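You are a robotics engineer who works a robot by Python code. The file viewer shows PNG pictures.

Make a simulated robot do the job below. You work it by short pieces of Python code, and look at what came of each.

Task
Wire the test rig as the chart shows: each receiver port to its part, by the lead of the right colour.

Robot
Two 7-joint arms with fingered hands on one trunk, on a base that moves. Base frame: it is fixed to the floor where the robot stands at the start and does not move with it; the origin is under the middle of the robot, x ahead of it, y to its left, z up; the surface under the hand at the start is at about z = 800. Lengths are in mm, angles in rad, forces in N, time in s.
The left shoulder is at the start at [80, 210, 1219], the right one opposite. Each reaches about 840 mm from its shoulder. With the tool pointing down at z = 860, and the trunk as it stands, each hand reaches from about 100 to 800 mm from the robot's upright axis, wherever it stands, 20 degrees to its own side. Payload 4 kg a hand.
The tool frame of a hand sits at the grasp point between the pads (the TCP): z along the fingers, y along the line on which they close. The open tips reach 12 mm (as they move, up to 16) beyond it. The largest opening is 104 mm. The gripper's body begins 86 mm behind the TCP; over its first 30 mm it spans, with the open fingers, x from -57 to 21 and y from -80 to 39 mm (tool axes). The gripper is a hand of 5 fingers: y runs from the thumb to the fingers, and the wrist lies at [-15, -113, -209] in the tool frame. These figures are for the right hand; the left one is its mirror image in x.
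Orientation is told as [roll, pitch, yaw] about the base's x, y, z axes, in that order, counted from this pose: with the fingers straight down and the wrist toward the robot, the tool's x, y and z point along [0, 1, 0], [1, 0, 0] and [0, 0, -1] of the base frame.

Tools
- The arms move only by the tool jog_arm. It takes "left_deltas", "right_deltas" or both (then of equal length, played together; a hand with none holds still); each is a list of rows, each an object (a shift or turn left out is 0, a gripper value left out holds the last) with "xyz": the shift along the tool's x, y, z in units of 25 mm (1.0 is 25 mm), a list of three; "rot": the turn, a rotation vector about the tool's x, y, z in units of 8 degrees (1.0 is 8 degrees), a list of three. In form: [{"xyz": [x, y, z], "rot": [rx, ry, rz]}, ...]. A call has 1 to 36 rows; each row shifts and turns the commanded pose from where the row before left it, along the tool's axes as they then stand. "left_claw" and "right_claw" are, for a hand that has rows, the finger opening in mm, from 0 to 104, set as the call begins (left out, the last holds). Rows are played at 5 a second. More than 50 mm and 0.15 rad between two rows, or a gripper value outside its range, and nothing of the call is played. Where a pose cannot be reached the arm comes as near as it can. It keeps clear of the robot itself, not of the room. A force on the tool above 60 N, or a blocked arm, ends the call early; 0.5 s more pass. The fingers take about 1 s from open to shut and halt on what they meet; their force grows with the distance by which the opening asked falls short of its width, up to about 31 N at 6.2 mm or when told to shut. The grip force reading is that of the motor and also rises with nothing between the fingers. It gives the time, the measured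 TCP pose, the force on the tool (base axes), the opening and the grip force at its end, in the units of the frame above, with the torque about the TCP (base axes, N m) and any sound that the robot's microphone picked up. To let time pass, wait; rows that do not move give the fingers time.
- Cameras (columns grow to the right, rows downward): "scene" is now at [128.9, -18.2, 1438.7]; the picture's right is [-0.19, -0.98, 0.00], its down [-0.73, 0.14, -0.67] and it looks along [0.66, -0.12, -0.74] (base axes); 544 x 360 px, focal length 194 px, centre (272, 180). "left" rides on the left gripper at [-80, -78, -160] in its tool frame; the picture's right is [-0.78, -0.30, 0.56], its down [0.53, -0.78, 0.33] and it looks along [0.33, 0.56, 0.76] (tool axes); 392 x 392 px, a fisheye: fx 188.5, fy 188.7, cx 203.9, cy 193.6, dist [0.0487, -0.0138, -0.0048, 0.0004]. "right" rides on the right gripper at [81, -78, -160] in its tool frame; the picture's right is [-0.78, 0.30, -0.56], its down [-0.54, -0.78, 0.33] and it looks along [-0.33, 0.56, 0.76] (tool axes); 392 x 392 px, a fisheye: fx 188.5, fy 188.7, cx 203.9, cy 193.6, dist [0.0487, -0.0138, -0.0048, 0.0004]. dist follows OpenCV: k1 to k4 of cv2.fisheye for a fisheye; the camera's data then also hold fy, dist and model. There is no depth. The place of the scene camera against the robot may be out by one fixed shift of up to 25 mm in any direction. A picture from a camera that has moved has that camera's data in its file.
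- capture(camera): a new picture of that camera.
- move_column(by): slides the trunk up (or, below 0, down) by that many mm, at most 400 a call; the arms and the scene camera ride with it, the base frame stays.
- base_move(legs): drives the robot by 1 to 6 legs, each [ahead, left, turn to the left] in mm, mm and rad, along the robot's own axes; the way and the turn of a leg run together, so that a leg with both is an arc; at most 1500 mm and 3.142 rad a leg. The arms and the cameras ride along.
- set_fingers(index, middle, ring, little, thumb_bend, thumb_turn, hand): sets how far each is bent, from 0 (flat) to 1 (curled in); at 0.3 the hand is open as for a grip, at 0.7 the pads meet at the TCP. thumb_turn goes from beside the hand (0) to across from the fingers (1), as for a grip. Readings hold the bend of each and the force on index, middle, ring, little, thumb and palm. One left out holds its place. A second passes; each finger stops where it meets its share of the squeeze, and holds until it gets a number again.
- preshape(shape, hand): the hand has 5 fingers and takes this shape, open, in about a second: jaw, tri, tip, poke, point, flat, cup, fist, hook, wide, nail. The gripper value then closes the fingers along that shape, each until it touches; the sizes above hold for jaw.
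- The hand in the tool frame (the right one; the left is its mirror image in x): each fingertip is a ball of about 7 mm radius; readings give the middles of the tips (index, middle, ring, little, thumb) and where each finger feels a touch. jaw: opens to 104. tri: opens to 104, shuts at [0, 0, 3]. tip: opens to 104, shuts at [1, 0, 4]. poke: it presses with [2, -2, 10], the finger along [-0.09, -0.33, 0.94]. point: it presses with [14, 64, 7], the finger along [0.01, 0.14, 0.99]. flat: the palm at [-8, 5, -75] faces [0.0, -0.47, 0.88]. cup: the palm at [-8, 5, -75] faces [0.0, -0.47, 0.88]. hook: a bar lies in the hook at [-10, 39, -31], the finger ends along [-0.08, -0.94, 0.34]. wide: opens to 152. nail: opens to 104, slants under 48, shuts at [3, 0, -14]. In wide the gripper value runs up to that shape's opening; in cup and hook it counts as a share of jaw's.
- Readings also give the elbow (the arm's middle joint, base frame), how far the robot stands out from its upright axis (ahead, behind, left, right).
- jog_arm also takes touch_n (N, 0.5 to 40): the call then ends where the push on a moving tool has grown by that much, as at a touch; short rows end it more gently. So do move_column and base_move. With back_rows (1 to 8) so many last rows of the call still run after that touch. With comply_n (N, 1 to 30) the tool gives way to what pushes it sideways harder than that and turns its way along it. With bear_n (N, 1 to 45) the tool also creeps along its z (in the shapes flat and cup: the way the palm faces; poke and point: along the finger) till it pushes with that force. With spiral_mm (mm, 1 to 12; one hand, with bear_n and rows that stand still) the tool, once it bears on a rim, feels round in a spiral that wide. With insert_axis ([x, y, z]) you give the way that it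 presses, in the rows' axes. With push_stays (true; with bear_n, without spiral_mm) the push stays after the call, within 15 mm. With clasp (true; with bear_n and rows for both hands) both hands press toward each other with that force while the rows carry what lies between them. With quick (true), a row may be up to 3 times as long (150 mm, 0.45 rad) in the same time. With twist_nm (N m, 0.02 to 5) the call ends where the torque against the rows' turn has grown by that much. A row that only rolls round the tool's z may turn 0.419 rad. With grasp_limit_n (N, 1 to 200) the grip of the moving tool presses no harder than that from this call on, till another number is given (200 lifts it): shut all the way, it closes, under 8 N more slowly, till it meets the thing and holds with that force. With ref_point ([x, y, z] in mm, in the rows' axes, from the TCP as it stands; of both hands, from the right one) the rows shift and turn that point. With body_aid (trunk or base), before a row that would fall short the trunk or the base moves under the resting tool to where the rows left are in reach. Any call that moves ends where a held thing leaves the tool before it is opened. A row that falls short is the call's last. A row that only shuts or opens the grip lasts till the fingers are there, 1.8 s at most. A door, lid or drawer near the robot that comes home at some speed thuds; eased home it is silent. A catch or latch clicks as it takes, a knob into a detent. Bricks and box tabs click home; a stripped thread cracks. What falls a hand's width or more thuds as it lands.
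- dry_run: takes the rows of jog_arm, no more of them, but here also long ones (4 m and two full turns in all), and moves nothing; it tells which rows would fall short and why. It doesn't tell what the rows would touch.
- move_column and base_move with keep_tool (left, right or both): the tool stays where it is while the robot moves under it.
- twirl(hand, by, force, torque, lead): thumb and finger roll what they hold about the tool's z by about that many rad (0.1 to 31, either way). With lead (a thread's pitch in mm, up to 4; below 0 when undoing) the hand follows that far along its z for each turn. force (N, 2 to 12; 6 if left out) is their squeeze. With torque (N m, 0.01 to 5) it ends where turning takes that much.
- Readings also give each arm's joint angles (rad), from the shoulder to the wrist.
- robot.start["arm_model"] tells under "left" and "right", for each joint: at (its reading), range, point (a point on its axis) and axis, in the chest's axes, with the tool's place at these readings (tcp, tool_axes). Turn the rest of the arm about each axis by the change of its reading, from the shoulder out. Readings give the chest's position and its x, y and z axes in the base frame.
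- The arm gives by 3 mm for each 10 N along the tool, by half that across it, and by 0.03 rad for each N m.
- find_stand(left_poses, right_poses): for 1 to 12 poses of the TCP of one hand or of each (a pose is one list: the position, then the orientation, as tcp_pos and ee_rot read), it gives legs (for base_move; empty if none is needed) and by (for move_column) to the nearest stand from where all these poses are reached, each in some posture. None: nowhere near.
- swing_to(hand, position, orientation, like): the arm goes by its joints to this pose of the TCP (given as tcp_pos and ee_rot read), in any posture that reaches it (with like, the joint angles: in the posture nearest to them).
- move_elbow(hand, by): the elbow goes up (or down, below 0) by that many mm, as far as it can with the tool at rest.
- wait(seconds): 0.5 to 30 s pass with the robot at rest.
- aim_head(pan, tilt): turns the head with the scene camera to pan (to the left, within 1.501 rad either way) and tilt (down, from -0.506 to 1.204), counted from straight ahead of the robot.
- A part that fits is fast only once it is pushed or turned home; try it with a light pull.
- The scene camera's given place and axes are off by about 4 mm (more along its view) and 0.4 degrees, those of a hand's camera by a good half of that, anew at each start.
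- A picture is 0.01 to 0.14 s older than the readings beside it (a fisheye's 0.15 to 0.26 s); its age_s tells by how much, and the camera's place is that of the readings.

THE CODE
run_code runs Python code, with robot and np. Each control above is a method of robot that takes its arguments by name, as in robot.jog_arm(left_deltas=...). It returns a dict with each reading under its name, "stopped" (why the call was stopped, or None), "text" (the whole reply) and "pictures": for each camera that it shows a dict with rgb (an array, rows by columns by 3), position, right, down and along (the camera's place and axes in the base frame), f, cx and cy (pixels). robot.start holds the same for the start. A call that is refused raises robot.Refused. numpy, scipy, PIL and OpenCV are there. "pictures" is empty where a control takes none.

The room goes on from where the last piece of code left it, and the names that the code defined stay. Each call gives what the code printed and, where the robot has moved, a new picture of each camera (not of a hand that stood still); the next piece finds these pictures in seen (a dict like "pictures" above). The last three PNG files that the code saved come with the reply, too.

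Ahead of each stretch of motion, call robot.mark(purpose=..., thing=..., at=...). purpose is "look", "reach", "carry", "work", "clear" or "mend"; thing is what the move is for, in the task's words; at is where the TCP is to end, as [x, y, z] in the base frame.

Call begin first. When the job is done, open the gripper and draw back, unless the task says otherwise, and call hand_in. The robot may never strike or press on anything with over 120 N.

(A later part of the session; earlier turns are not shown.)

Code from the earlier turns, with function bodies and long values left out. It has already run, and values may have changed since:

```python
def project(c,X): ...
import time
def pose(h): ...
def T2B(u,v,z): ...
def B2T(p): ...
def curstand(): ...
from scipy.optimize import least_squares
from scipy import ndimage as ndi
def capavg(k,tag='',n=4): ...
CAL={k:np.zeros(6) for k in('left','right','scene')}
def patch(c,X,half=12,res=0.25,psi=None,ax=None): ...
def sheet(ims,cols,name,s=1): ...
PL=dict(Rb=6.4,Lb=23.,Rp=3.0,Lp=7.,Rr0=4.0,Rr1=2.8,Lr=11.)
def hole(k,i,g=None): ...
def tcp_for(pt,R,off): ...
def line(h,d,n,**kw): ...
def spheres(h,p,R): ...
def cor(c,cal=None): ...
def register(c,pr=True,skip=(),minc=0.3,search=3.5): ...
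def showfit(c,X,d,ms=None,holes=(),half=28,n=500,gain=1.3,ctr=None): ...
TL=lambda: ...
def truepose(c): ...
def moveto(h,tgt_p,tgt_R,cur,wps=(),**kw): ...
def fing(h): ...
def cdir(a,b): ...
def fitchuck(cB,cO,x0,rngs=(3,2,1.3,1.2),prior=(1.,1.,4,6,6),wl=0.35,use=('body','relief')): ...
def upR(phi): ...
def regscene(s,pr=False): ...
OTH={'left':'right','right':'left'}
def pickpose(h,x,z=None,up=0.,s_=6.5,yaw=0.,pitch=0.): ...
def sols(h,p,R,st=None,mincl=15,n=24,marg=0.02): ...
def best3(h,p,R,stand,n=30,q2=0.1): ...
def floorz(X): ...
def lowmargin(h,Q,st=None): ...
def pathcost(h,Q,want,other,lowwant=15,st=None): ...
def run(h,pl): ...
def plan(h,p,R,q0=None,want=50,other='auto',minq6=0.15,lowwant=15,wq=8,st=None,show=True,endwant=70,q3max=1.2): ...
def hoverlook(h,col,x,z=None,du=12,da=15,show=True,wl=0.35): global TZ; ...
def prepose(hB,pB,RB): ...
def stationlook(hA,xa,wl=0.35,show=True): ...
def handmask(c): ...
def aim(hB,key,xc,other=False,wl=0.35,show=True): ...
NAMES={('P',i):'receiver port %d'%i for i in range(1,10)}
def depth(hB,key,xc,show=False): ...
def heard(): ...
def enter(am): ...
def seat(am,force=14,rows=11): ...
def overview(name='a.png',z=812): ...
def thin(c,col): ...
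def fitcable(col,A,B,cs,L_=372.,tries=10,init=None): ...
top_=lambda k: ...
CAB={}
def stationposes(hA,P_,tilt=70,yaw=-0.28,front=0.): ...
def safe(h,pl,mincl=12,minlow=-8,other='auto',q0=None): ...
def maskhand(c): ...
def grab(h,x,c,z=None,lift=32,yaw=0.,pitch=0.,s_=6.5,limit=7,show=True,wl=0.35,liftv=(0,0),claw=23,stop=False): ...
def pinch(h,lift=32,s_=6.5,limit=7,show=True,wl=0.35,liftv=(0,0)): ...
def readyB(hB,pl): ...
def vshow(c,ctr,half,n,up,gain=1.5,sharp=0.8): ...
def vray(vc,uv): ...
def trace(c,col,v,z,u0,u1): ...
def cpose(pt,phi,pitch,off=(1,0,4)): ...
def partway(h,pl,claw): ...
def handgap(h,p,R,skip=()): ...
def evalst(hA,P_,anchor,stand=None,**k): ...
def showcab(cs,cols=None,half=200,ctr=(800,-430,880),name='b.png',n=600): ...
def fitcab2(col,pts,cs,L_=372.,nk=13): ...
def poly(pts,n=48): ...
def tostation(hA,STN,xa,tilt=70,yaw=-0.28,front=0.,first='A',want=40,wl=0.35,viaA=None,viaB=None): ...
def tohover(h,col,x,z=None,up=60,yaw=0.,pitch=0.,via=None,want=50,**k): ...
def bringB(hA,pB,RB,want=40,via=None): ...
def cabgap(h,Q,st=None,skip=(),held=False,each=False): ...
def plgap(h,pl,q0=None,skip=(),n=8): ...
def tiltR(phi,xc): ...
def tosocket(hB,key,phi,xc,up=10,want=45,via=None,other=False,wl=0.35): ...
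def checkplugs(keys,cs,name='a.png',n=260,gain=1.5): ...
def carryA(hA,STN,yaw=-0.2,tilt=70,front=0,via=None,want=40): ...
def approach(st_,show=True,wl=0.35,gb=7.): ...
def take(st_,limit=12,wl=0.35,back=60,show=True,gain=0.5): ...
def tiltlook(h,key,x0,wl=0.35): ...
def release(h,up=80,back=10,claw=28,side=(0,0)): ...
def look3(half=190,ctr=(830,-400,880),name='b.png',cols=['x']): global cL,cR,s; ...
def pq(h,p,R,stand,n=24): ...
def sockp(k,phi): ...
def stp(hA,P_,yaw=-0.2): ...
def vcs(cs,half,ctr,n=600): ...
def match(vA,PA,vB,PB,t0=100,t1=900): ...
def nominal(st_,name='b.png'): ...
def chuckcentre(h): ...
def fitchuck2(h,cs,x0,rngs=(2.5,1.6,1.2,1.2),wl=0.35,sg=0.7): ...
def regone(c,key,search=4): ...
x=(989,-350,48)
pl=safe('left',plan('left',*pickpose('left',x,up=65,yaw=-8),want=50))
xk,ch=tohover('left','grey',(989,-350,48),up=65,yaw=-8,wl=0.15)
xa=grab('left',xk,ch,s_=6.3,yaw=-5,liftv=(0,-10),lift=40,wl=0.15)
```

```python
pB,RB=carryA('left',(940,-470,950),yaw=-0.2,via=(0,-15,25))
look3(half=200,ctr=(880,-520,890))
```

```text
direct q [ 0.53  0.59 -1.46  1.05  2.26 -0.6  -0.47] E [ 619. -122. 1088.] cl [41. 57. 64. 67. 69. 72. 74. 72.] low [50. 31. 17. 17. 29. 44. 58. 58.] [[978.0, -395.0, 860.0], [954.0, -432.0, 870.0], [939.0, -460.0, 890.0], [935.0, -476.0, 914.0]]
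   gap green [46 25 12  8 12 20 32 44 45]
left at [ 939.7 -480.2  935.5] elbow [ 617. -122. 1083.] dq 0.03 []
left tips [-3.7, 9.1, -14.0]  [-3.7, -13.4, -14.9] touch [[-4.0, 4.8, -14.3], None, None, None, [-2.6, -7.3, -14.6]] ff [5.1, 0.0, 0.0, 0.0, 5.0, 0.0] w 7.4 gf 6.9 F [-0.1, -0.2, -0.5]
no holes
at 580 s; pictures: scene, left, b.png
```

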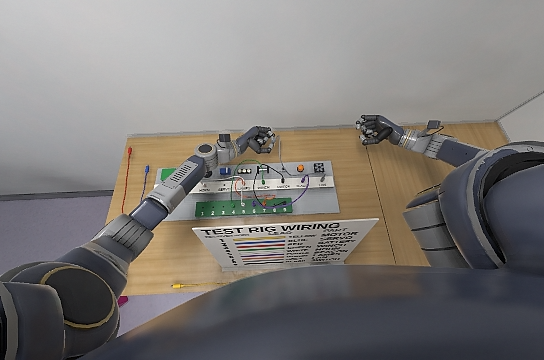

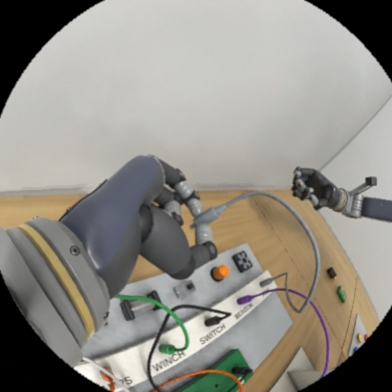

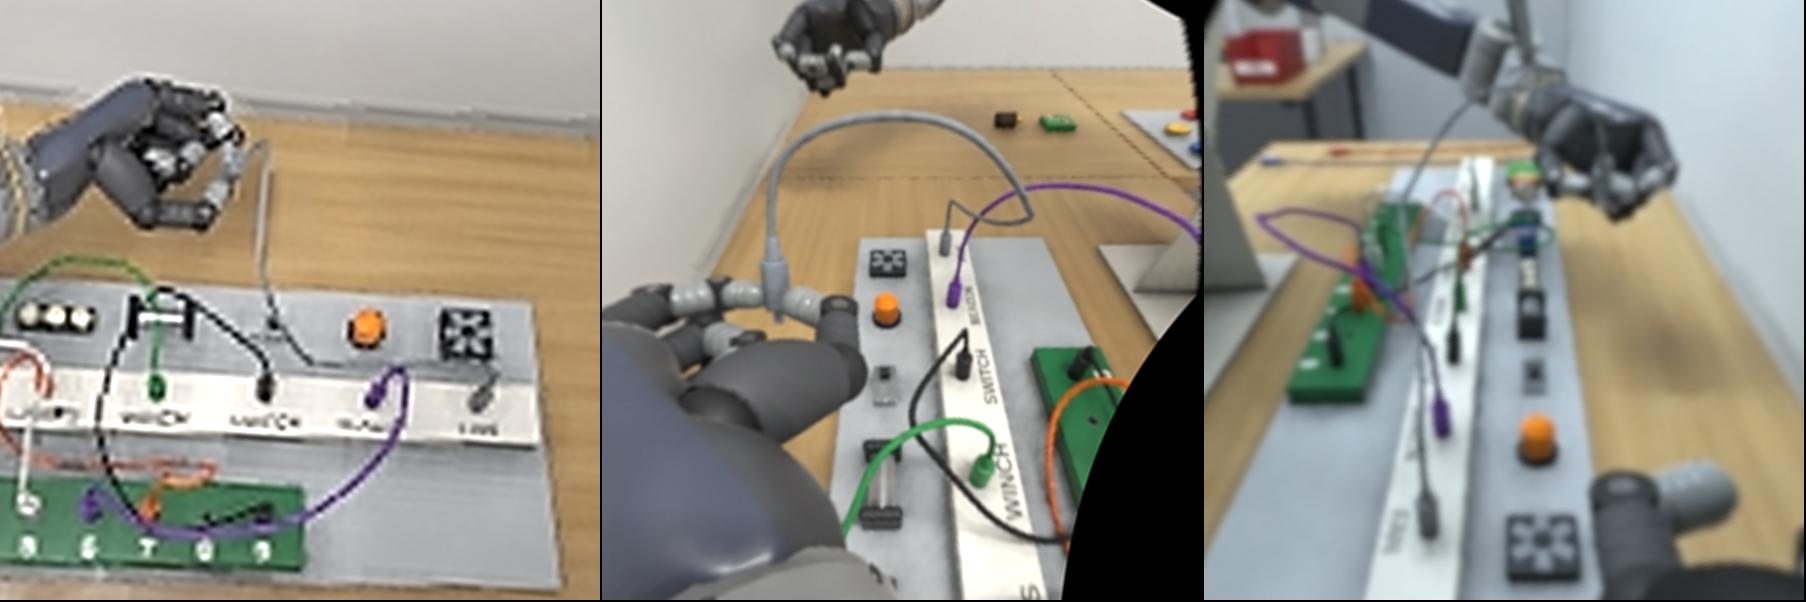

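```python
bringB('left',pB,RB)
st_=stationlook('left',xa,wl=0.15)
```

```text
direct q [ 0.91  1.33 -2.06  1.38 -0.45  0.53  1.52] E [ 786. -868. 1274.] cl [101.  88.  72.  59.  51.  48.  51.  33.] low [121. 125. 118. 102. 120. 139. 145. 155.] [[956.0, -716.0, 964.0], [967.0, -662.0, 956.0], [975.0, -609.0, 954.0], [982.0, -554.0, 959.0]]
right at [ 984.3 -498.8  972. ] elbow [ 783. -866. 1282.] dq 0.04 []
no holes
own [-11.81  -4.3  -17.11   0.27   0.19] sd [0.6 0.6 1.1 4.3 2.5] rms 0.15
joint [-10.64  -3.04 -14.8    1.65   0.86] sd [0.2 0.1 0.1 0.9 0.7] rms 0.20
holes 0 1 in B [49.32  8.64 26.26] [-0.02 -0.03  1.  ]
at 584 s; pictures: scene, right, a.png
```

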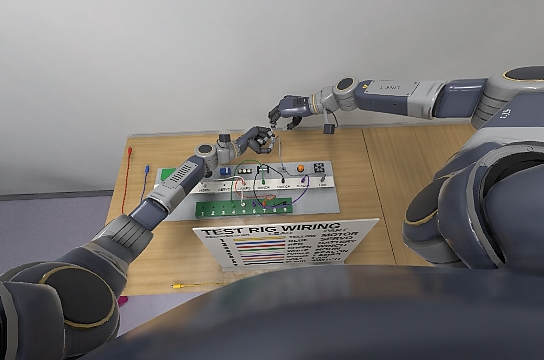

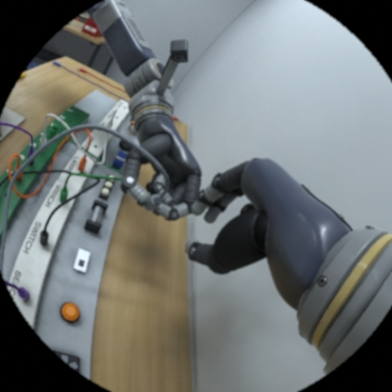

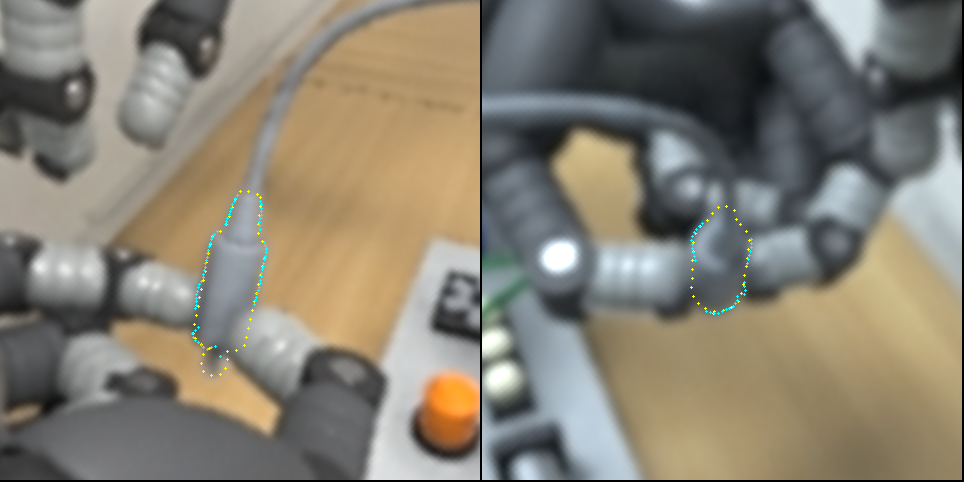

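```python
st_=approach(st_,gb=6.8,wl=0.15); nominal(st_)
```

```text
no holes
joint [-10.33  -2.25 -14.99   0.13  -0.83] sd [0.2 0.2 0.1 0.7 0.9] rms 0.39
in B [ 0.07  0.5  10.54] [0.03 0.03 1.  ] ffA [5.9, 0.0, 0.0, 0.0, 5.6, 0.1] ffB [0.0, 0.1, 0.1, 0.0, 0.0, 0.0] elbow [ 787. -869. 1284.]
no holes
at 586 s; pictures: scene, right, a.png, b.png
```

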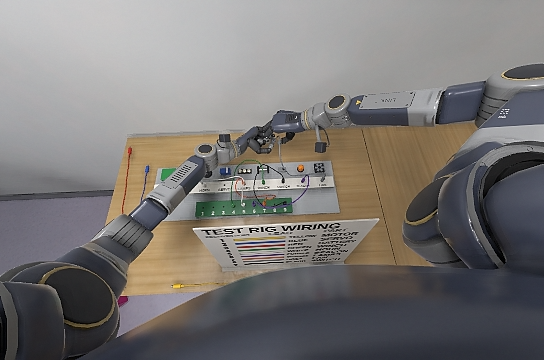

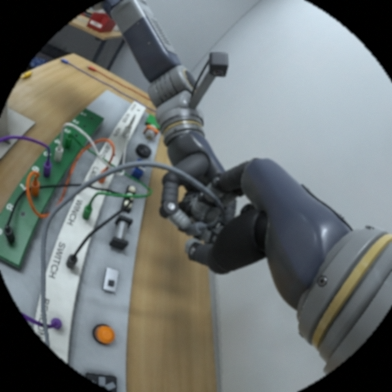

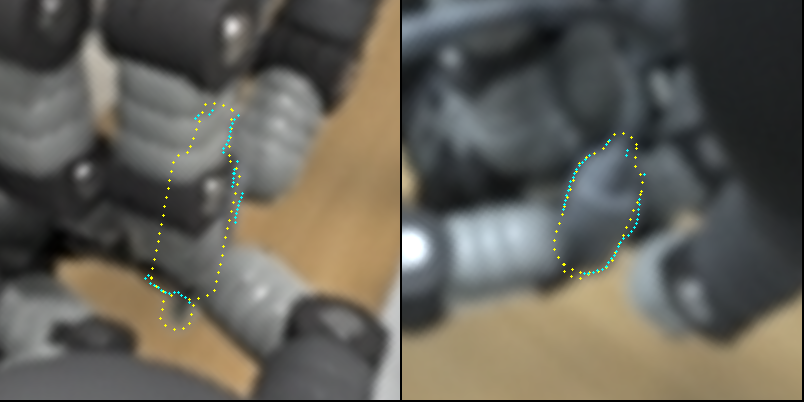

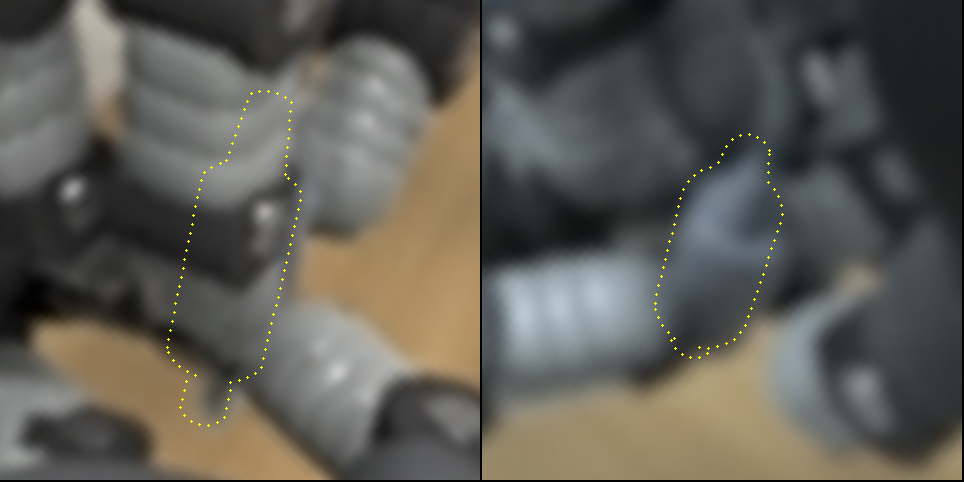

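```python
st_['inB']=np.array([0.05,1.1,10.4]); xc=take(st_,gain=0.8,back=90,wl=0.15); print(xc)
print(B2T(pose('left')[0]),B2T(pose('right')[0]))
```

```text
err [ 0.05 -0.7   0.1 ]
right tips [9.1, 6.6, 3.9] [-8.1, 7.1, 4.1] [0.5, -11.7, 2.7] touch [[5.6, 4.9, 4.6], [-6.0, 3.4, 5.6], None, None, [1.0, -5.1, 2.8]] ff [6.9, 6.2, 0.1, 0.0, 9.9, 0.0] w 2.8 gf 11.9 F [-0.08, 0.88, 0.95]
right tips [9.1, 6.9, 4.9] [-8.1, 7.1, 4.1] [-0.1, -9.6, 2.3] touch [[5.2, 5.3, 3.3], [-5.2, 4.0, 4.7], None, None, [1.0, -4.9, 2.0]] ff [7.7, 6.7, 0.0, 0.0, 11.3, 0.1] w 2.8 gf 12.1 F [-0.7, 0.5, -1.0]
chuck [ 0.71 -0.52 10.39 -5.06 -2.01] sd [0.3 0.3 0.3 2.2 2.4] rms 0.18 tip in tool [-1.05 -1.22 30.3 ]
[ 0.71 -0.52 10.39 -5.06 -2.01]
[ 949.3  -391.48  953.4 ] [ 938.8  -476.35  958.7 ]
at 592 s; pictures: scene, right, left, b.png
```

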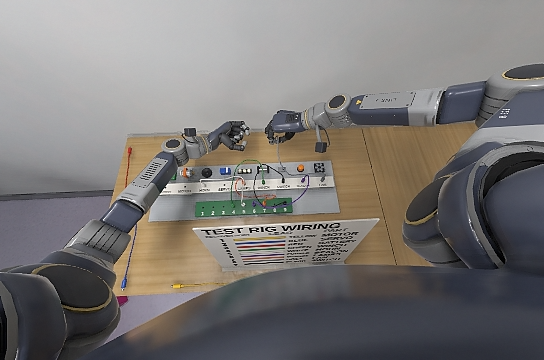

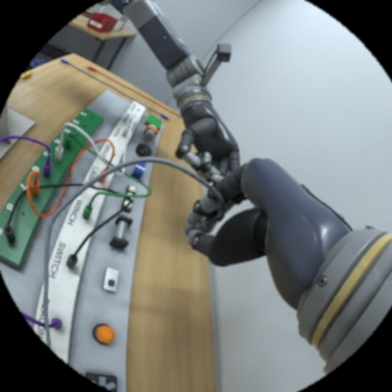

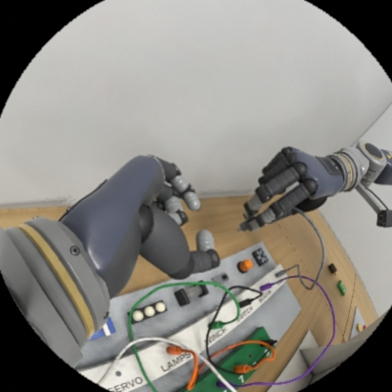

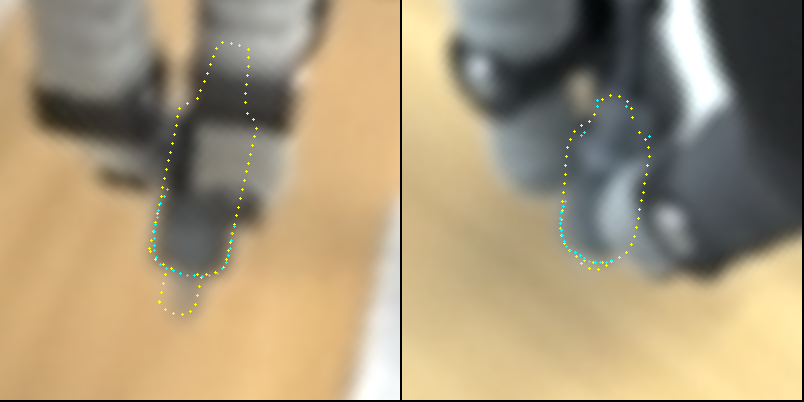

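```python
look3(half=90,ctr=(750,-466,850),cols=['purple','orange','black'],name='a.png')
look3(half=90,ctr=(750,-466,850))
H=hole('P',8); print(B2T(H))
tipc=xc[:3]+TL()*cdir(*xc[3:])
def gaps(h,p,R):
    X,r0=spheres(h,p,R); return {k:round(float((np.linalg.norm(X[:,None]-v[None],axis=2)-r0[:,None]).min()),0) for k,v in CAB.items()}
for phi in (90,105,120,135,150):
    R=tiltR(phi,xc)
    print(phi,pq('right',tcp_for(H,R,tipc),R,curstand()),[gaps('right',tcp_for(H+[0,0,dz],R,tipc),R) for dz in (-10,20)])
for k in ('purple','orange','black'):
    P_=B2T(CAB[k]); m=np.linalg.norm(P_[:,:2]-B2T(H)[:2],axis=1)<70; print(k,P_[m][::3].round().tolist())
```

```text
[ 747.65 -465.72  824.6 ]
90 (np.float64(101.84059826040783), np.float64(1.7555646959066784)) [{'purple': 12.0, 'orange': -5.0, 'black': -1.0, 'green': 33.0, 'white': 61.0}, {'purple': 11.0, 'orange': -0.0, 'black': 11.0, 'green': 52.0, 'white': 61.0}]
105 (np.float64(133.9814097299478), np.float64(1.6686452685910622)) [{'purple': 20.0, 'orange': -7.0, 'black': -2.0, 'green': 36.0, 'white': 61.0}, {'purple': 8.0, 'orange': 3.0, 'black': 12.0, 'green': 52.0, 'white': 62.0}]
120 (np.float64(134.6782502908784), np.float64(1.576016318199351)) [{'purple': 16.0, 'orange': -9.0, 'black': -5.0, 'green': 42.0, 'white': 51.0}, {'purple': 5.0, 'orange': 8.0, 'black': 15.0, 'green': 57.0, 'white': 56.0}]
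135 (np.float64(134.6782502908784), np.float64(1.4833908240475988)) [{'purple': 10.0, 'orange': -10.0, 'black': -3.0, 'green': 45.0, 'white': 45.0}, {'purple': 7.0, 'orange': 4.0, 'black': 18.0, 'green': 60.0, 'white': 50.0}]
150 (np.float64(134.6782502908784), np.float64(1.3962642593328958)) [{'purple': 1.0, 'orange': -12.0, 'black': -0.0, 'green': 47.0, 'white': 43.0}, {'purple': 3.0, 'orange': 1.0, 'black': 21.0, 'green': 64.0, 'white': 50.0}]
purple [[742.0, -397.0, 889.0], [732.0, -408.0, 908.0], [720.0, -424.0, 921.0], [712.0, -445.0, 930.0], [711.0, -469.0, 935.0], [713.0, -493.0, 939.0], [718.0, -516.0, 944.0]]
orange [[748.0, -428.0, 859.0], [752.0, -437.0, 881.0], [759.0, -457.0, 878.0], [766.0, -467.0, 861.0], [770.0, -458.0, 842.0], [774.0, -440.0, 830.0], [777.0, -419.0, 827.0]]
black [[748.0, -504.0, 859.0], [746.0, -483.0, 852.0], [741.0, -461.0, 846.0], [738.0, -439.0, 840.0], [745.0, -419.0, 836.0], [762.0, -403.0, 834.0]]
at 592 s; pictures: a.png, b.png
```

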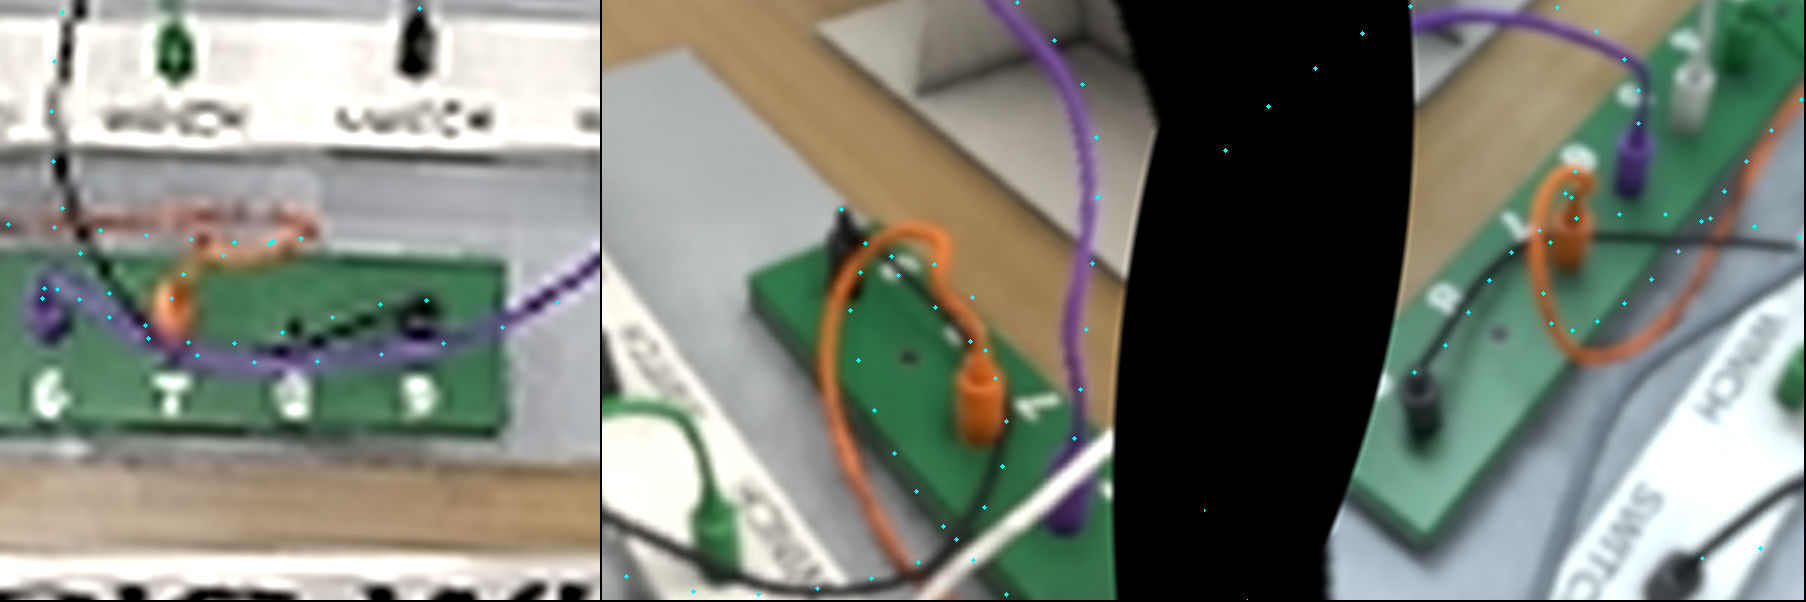

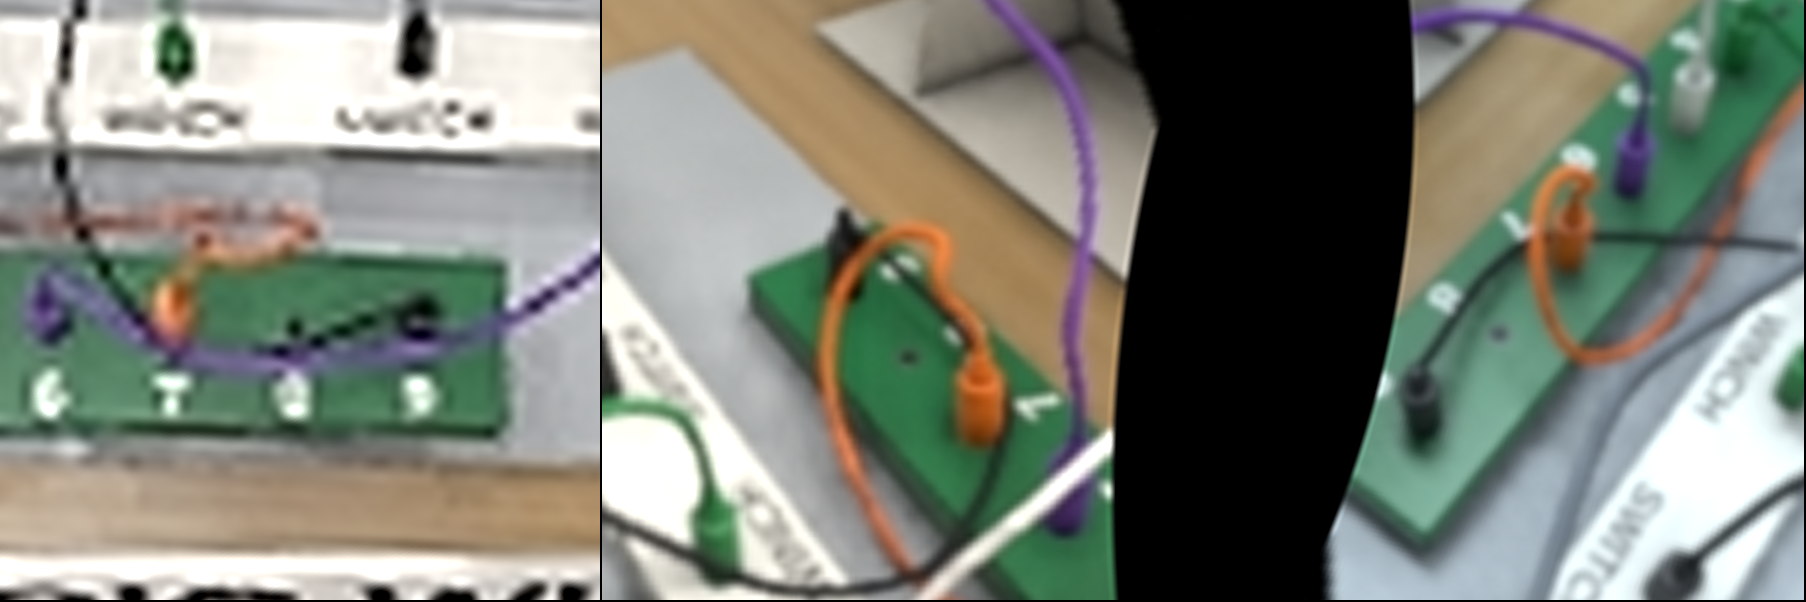

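```python
def tosocket(hB,key,phi,xc,up=10,want=45,via=None,other=False,wl=0.35,off=(0,0),dry=False):
    tipc=xc[:3]+TL()*cdir(*xc[3:]); R=tiltR(phi,xc); H=hole(*key)
    pl=[]
    for v in via or []: pl+=plan(hB,T2B(*v[:3]),upR(v[3]),q0=pl[-1][2] if pl else None,want=want)
    pl+=plan(hB,tcp_for(H+T2B(off[0],off[1],up),R,tipc),R,q0=pl[-1][2] if pl else None,want=want); plgap(hB,pl); safe(hB,pl)
    if dry: return pl
    robot.mark(purpose='carry',thing='the plug to '+NAMES[key],at=list(tcp_for(H,R,tipc)))
    run(hB,pl); fing(hB)
    return aim(hB,key,xc,other=other,wl=wl)
xc0=xc.copy(); xc1=np.array([0.4,1.0,10.4,-3.0,-1.0])
pl=tosocket('right',('P',8),128,xc1,up=26,off=(5,0),want=40,via=[(790,-470,945,120)],dry=True)
pl=tosocket('right',('P',8),128,xc1,up=26,off=(5,0),want=40,dry=True)
```

```text
direct q [ 0.53  1.61 -2.36  1.77 -0.71  0.44  1.65] E [ 855. -776. 1364.] cl [ 66.  57.  62.  74.  78.  87.  99. 114.] low [85. 83. 81. 80. 78. 77. 76. 76.] [[913.0, -465.0, 959.0], [878.0, -457.0, 955.0], [846.0, -455.0, 951.0], [816.0, -460.0, 948.0]]
direct q [ 0.45  1.41 -2.42  1.62 -0.77  0.48  1.55] E [ 863. -752. 1302.] cl [114. 114. 114. 113. 113. 113. 113. 112.] low [76. 67. 58. 48. 39. 30. 20. 11.] [[787.0, -469.0, 937.0], [780.0, -467.0, 923.0], [773.0, -466.0, 909.0], [765.0, -466.0, 895.0]]
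   gap purple [123 118 111 103  96  88  81  74  63  55  46  38  30  21  13   7   5]
   gap orange [164 144 128 116 104  87  71  58  49  41  33  24  15   7  -1  -2   2]
   gap black [79 62 48 42 43 49 57 64 71 69 61 53 44 36 27 18  9]
direct q [ 0.45  1.41 -2.42  1.62 -0.77  0.48  1.55] E [ 863. -752. 1302.] cl [ 66.  52.  59.  55.  69.  88. 114. 112.] low [85. 73. 60. 49. 38. 28. 19. 11.] [[908.0, -462.0, 948.0], [865.0, -450.0, 929.0], [824.0, -448.0, 911.0], [787.0, -453.0, 895.0]]
   gap purple [123 112  99  87  77  67  40  17   5]
   gap orange [164 136 113  96  75  51  28   5   2]
   gap black [79 51 28 22 35 43 45 31  9]
   gap green [84 56 33 18 14 24 42 54 61]
at 592 s; pictures: none, as the robot has not moved
```

```python
pl=tosocket('right',('P',8),128,xc1,up=26,off=(5,0),want=40,via=[(760,-466,932,126)],dry=True)
am=tosocket('right',('P',8),128,xc1,up=26,off=(5,0),want=40,via=[(760,-466,932,126)],other=True,wl=0.15)
```

```text
direct q [ 0.45  1.6  -2.43  1.8  -0.66  0.39  1.56] E [ 864. -751. 1361.] cl [ 66.  55.  65.  70.  79.  94. 106.  97.] low [85. 81. 76. 72. 69. 66. 64. 63.] [[908.0, -462.0, 956.0], [867.0, -451.0, 948.0], [827.0, -448.0, 941.0], [792.0, -454.0, 936.0]]
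direct q [ 0.45  1.41 -2.42  1.62 -0.77  0.48  1.55] E [ 863. -752. 1302.] cl [ 97.  99. 101. 103. 106. 108. 110. 112.] low [63. 55. 48. 41. 34. 26. 19. 11.] [[761.0, -465.0, 925.0], [760.0, -465.0, 915.0], [759.0, -465.0, 904.0], [758.0, -465.0, 893.0]]
   gap purple [123 115 106  97  90  83  66  47  31  26  21  16  12   8   4   3   5]
   gap orange [164 139 119 105  86  65  45  31  25  19  13   8   4   1   2   1   2]
   gap black [79 57 41 38 47 60 71 65 54 49 43 38 32 26 20 15  9]
direct q [ 0.45  1.6  -2.43  1.8  -0.66  0.39  1.56] E [ 864. -751. 1361.] cl [ 66.  55.  65.  70.  79.  94. 106.  97.] low [85. 81. 76. 72. 69. 66. 64. 63.] [[908.0, -462.0, 956.0], [867.0, -451.0, 948.0], [827.0, -448.0, 941.0], [792.0, -454.0, 936.0]]
direct q [ 0.45  1.41 -2.42  1.62 -0.77  0.48  1.55] E [ 863. -752. 1302.] cl [ 97.  99. 101. 103. 106. 108. 110. 112.] low [63. 55. 48. 41. 34. 26. 19. 11.] [[761.0, -465.0, 925.0], [760.0, -465.0, 915.0], [759.0, -465.0, 904.0], [758.0, -465.0, 893.0]]
   gap purple [123 115 106  97  90  83  66  47  31  26  21  16  12   8   4   3   5]
   gap orange [164 139 119 105  86  65  45  31  25  19  13   8   4   1   2   1   2]
   gap black [79 57 41 38 47 60 71 65 54 49 43 38 32 26 20 15  9]
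right at [ 753.4 -466.2  881.5] elbow [ 866. -749. 1306.] dq 0.04 []
right tips [9.6, 5.9, 5.7] [-7.9, 6.0, 3.8] [-0.2, -11.9, 2.2] touch [[5.6, 3.6, 3.9], [-4.2, 3.4, 5.8], None, None, [0.8, -6.0, 2.9]] ff [7.4, 8.7, 0.0, 0.0, 11.6, 0.1] w 1.3 gf 12.0 F [0.4, 0.2, 0.8]
no holes
chuck [-0.16  0.81 14.97 -0.75 -3.05] sd [0.4 0.3 0.4 2.7 2.4] rms 0.40 tip in tool [-0.42 -0.26 34.94]
tip-hole: kept [ 3.51  0.28 27.2 ] refit [ 3.65 -0.67 22.63] axis [-0.01 -0.05 -1.  ] hole seen off [-4.58 -5.43  0.  ] 0.51
at 595 s; pictures: scene, right, a.png
```

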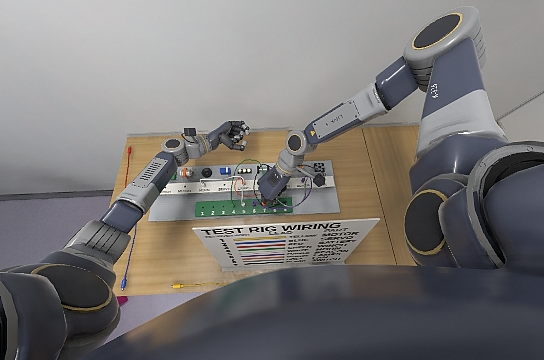

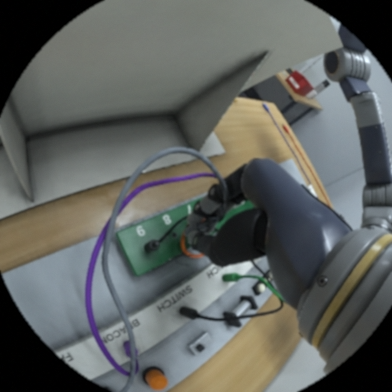

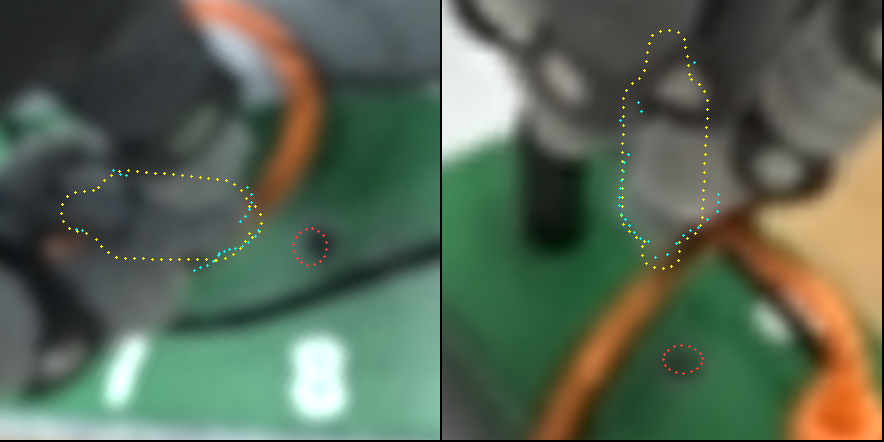

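```python
def close2(ctr,half=30,n=640,gain=1.5,name='a.png',hs=('right','left'),skip=()):
    out=[];cs=[]
    for h in hs:
        c_=capavg(h,n=6); register(c_,pr=False,skip=list(skip)); cs.append(c_); out.append(vshow(c_,ctr,half,n,(0,0,1),gain,0.8)[0])
    sheet(out,len(out),name); return cs
cs=close2(H+[0,0,35],half=45,n=760); fing('right')
print(PL,TL())
```

```text
right tips [9.6, 5.9, 5.7] [-7.9, 6.0, 3.8] [-0.2, -11.9, 2.2] touch [[5.6, 3.6, 3.9], [-4.2, 3.4, 5.8], None, None, [0.8, -6.0, 2.9]] ff [7.4, 8.7, 0.0, 0.0, 11.6, 0.1] w 1.3 gf 12.0 F [0.4, 0.2, 0.8]
{'Rb': 5.85, 'Lb': 24.0, 'Rp': 2.75, 'Lp': 8.0, 'Rr0': 3.7, 'Rr1': 2.35, 'Lr': 10.0} 20.0
at 595 s; pictures: a.png
```

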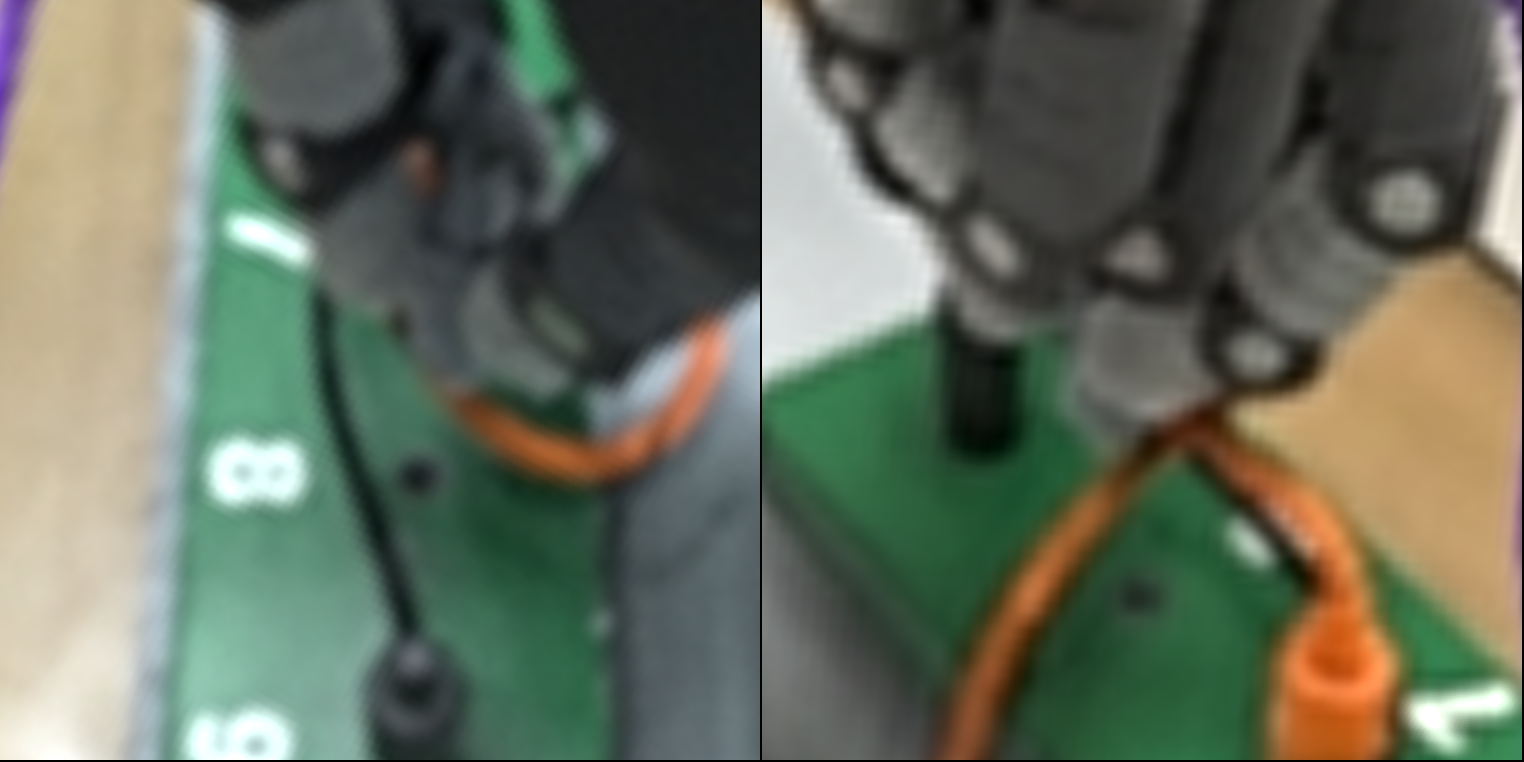

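```python
cB=capavg('right',n=6); regone(cB,('P',8),search=4); cO=capavg('left',n=6); register(cO)
p,R=truepose(cB)
ims=[]
for x_ in ([0.5,0.2,10.4,0,0],[0.5,0.2,10.4,-4,-2]):
    X=p+R@x_[:3]; d=R@cdir(*x_[3:]); print(B2T(X+20*d-H),B2T(d))
    ims+=[showfit(c_,X,d,None,[H],n=560,half=32,gain=1.8,ctr=X+10*d) for c_ in (cB,cO)]
sheet(ims,2,'a.png')
```

```text
right reg [5.1 1.4 0.6] [-1.4  5.6 -1.5] 0.55
left holes ['S4'] err [0.03] shift [-0.  -0.3  0.5] [0.6 0.2 0.2]
[ 7.25  3.74 29.4 ] [-0.05 -0.02 -1.  ]
[ 8.78  4.05 29.38] [ 0.03 -0.   -1.  ]
at 595 s; pictures: a.png
```

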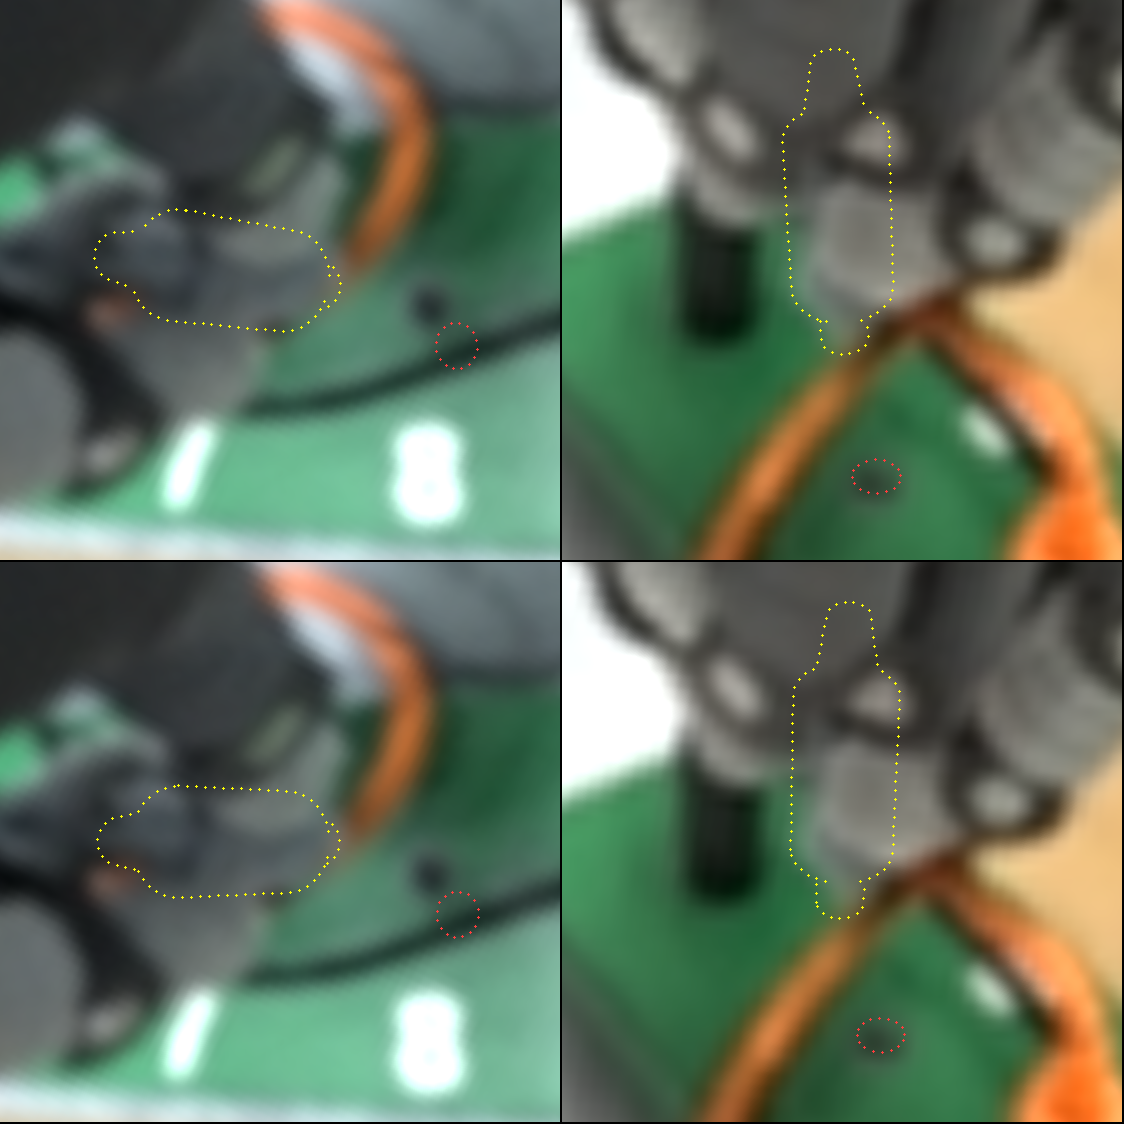

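```python
regone(cB,('P',8),search=1.6)
p,R=truepose(cB)
ims=[]
for x_ in ([0.5,0.2,10.4,0,0],[0.5,0.2,10.4,-4,-2]):
    X=p+R@x_[:3]; d=R@cdir(*x_[3:]); print(B2T(X+20*d-H),B2T(d))
    ims+=[showfit(c_,X,d,None,[H],n=560,half=32,gain=1.8,ctr=X+10*d) for c_ in (cB,cO)]
sheet(ims,2,'a.png')
```

```text
right reg [4.7 1.7 0.5] [-1.7  5.2 -1.4] 0.51
[ 7.34  3.19 29.14] [-0.05 -0.02 -1.  ]
[ 8.87  3.49 29.12] [ 0.03 -0.   -1.  ]
at 595 s; pictures: a.png
```

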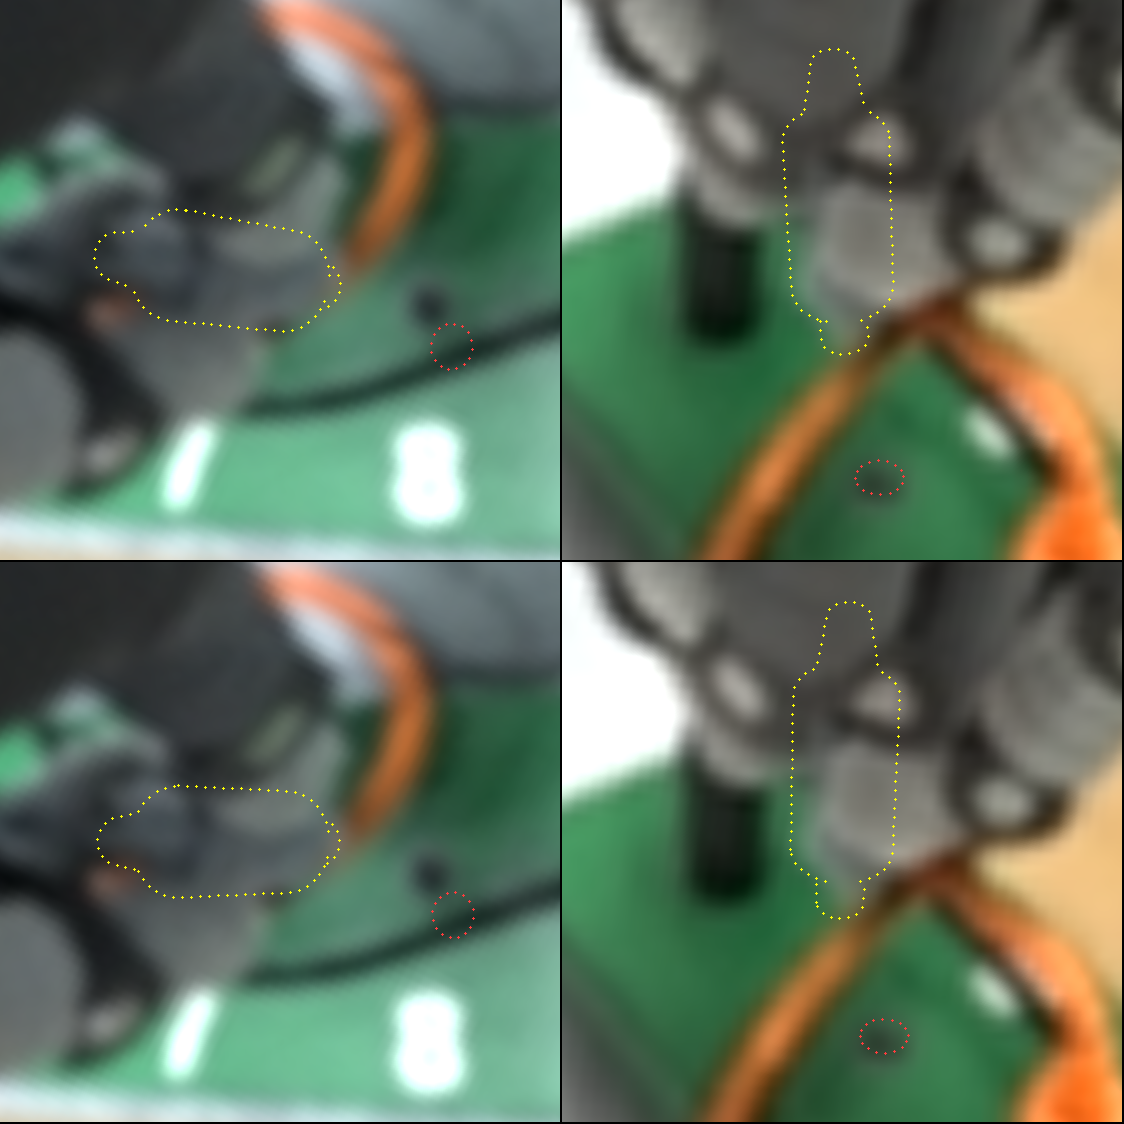

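```python
def findhole2(c,X,search=2.5,res=0.25,rad=3.2):
    im,W,uv=patch(c,X,search+8,res); g=im.mean(2)
    d=ndi.gaussian_filter(g,3.5/res)-ndi.gaussian_filter(g,1.0/res)
    dist=np.linalg.norm(W-X,axis=-1); i=np.unravel_index(np.argmax(np.where(dist<search,d,-1e3)),d.shape); Y=W[i]
    for it in range(3):
        rr_=np.linalg.norm(W-Y,axis=-1); bg=np.percentile(g[(rr_>4.5)&(rr_<6.5)],60); w=bg-g; pk=w[rr_<2].max()
        w=np.clip(w-0.5*pk,0,None)*(rr_<rad); Y=(W*w[...,None]).sum((0,1))/w.sum()
    return project(c,Y),Y,pk/bg
def regone(c,key,search=2.5):
    c.pop('pe',None); H=hole(*key); f=findhole2(cor(c),H,search); assert f and f[2]>0.25,f
    U=np.array(f[0]); g=lambda e:np.r_[(project(cor(c,CAL[c['cam']]+e),H)-U)/0.1,e/[.7,.7,.7,.0015,.0015,.0015]]
    c['pe']=least_squares(g,np.zeros(6),x_scale=[1,1,1,.002,.002,.002]).x; print(c['cam'],'seen off',B2T(f[1]-H)[:2],'reg',c['pe'][:3].round(1),(c['pe'][3:]*1e3).round(1),'%.2f'%f[2])
regone(cB,('P',8)); regone(cO,('P',8))
p,R=truepose(cB)
ims=[]
for x_ in ([0.5,0.2,10.4,0,0],[0.5,0.2,10.4,-4,-2]):
    X=p+R@x_[:3]; d=R@cdir(*x_[3:]); print(B2T(X+20*d-H),B2T(d))
    ims+=[showfit(c_,X,d,None,[H],n=560,half=32,gain=1.8,ctr=X+10*d) for c_ in (cB,cO)]
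sheet(ims,2,'a.png')
```

```text
right seen off [ 0.36 -2.13] reg [ 1.2 -0.9  0.4] [ 1.   1.3 -0.1] 0.42
left seen off [0.98 0.71] reg [ 0.5  0.1 -0.3] [-0.4  0.6 -0.5] 0.32
[ 2.53  0.87 28.03] [-0.05 -0.02 -1.  ]
[ 4.06  1.18 28.01] [ 0.02 -0.   -1.  ]
at 595 s; pictures: a.png
```

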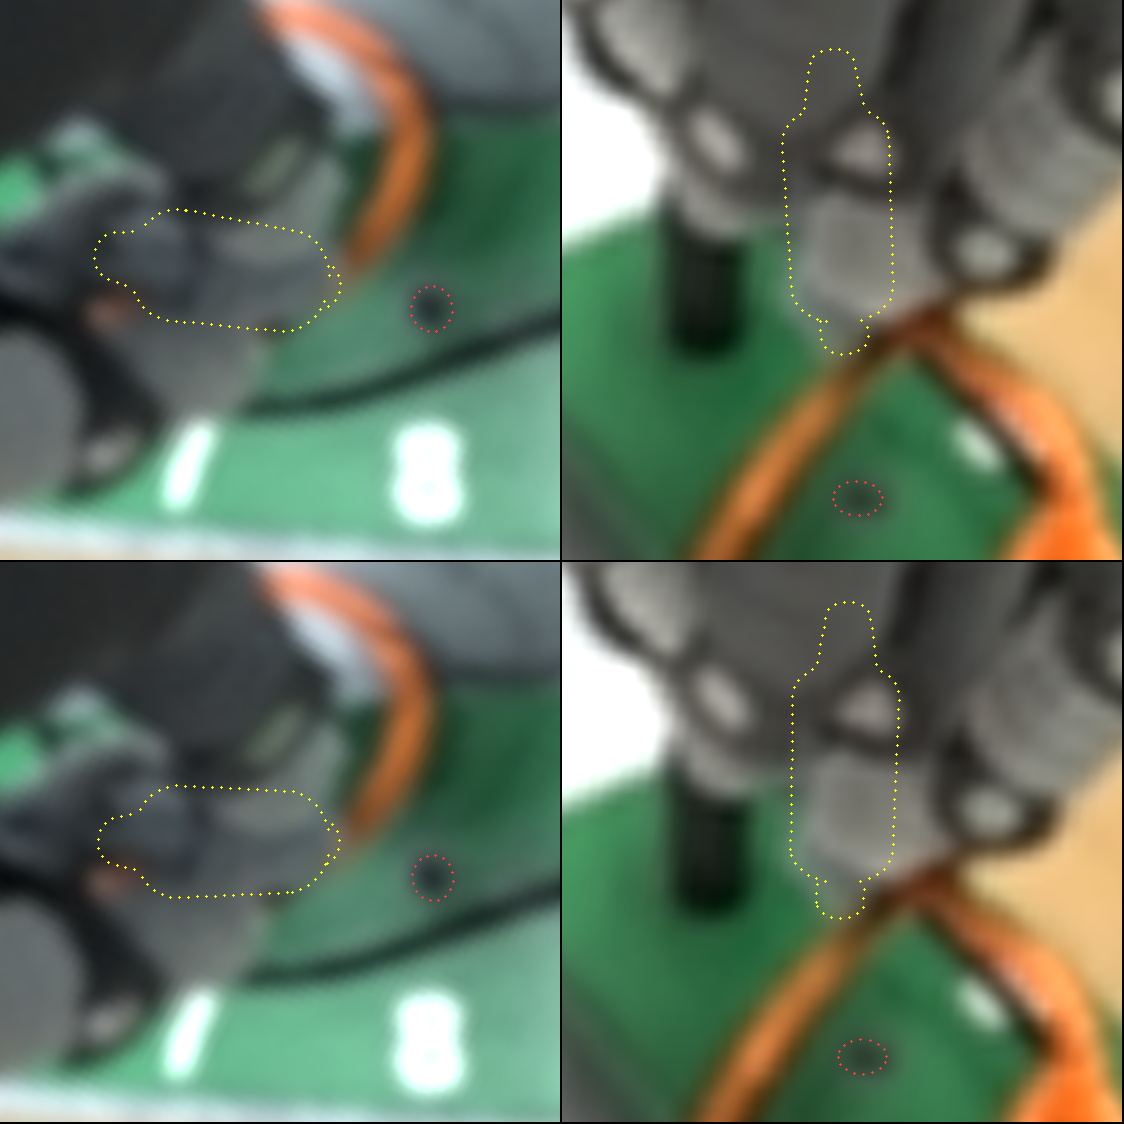

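```python
xc=np.array([0.5,0.2,11.2,-2,-1])
robot.mark(purpose='carry',thing='the grey plug to port 8',at=list(pose('right')[0]+T2B(-3,-1,-27)))
r=line('right',T2B(-2.5,-1.0,-20),5,touch_n=6); print(r['stopped']); fing('right')
def aim2(hB,key,xc,other=True,n=560,gain=1.8):
    H=hole(*key); time.sleep(0.3); cB=capavg(hB,n=6); cs=[cB]
    try: regone(cB,key)
    except AssertionError as e: print('own: no hole',e)
    if other:
        cO=capavg(OTH[hB],n=6); cs.append(cO)
        try: regone(cO,key)
        except AssertionError as e: print('other: no hole',e); register(cO)
    p,R=truepose(cB); X=p+R@xc[:3]; d=R@cdir(*xc[3:]); print('tip-hole',B2T(X+20*d-H),'axis',B2T(d))
    sheet([showfit(c_,X,d,None,[H],n=n,half=30,gain=gain,ctr=X+10*d) for c_ in cs],2,'a.png')
    return dict(h=hB,key=key,err=X+20*d-H,xc=xc,d=d,c=cB,cs=cs)
am=aim2('right',('P',8),xc)
```

```text
None
right tips [9.6, 5.9, 5.7] [-7.9, 6.0, 3.8] [-0.2, -11.9, 2.2] touch [[5.5, 4.1, 4.2], [-3.2, 4.2, 5.1], None, None, [0.9, -6.4, 3.3]] ff [7.5, 8.8, 0.0, 0.0, 11.8, 0.0] w 1.2 gf 12.1 F [0.1, -0.6, 1.6]
right seen off [-0.22 -1.69] reg [ 1.1 -0.4  0.2] [ 0.4  1.1 -0.2] 0.67
left seen off [2.08 3.01] reg [ 1.5 -0.2 -0.3] [-0.1  1.7 -1.9] 0.41
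tip-hole [0.17 1.69 6.67] axis [-0.01 -0.01 -1.  ]
at 597 s; pictures: scene, right, a.png
```

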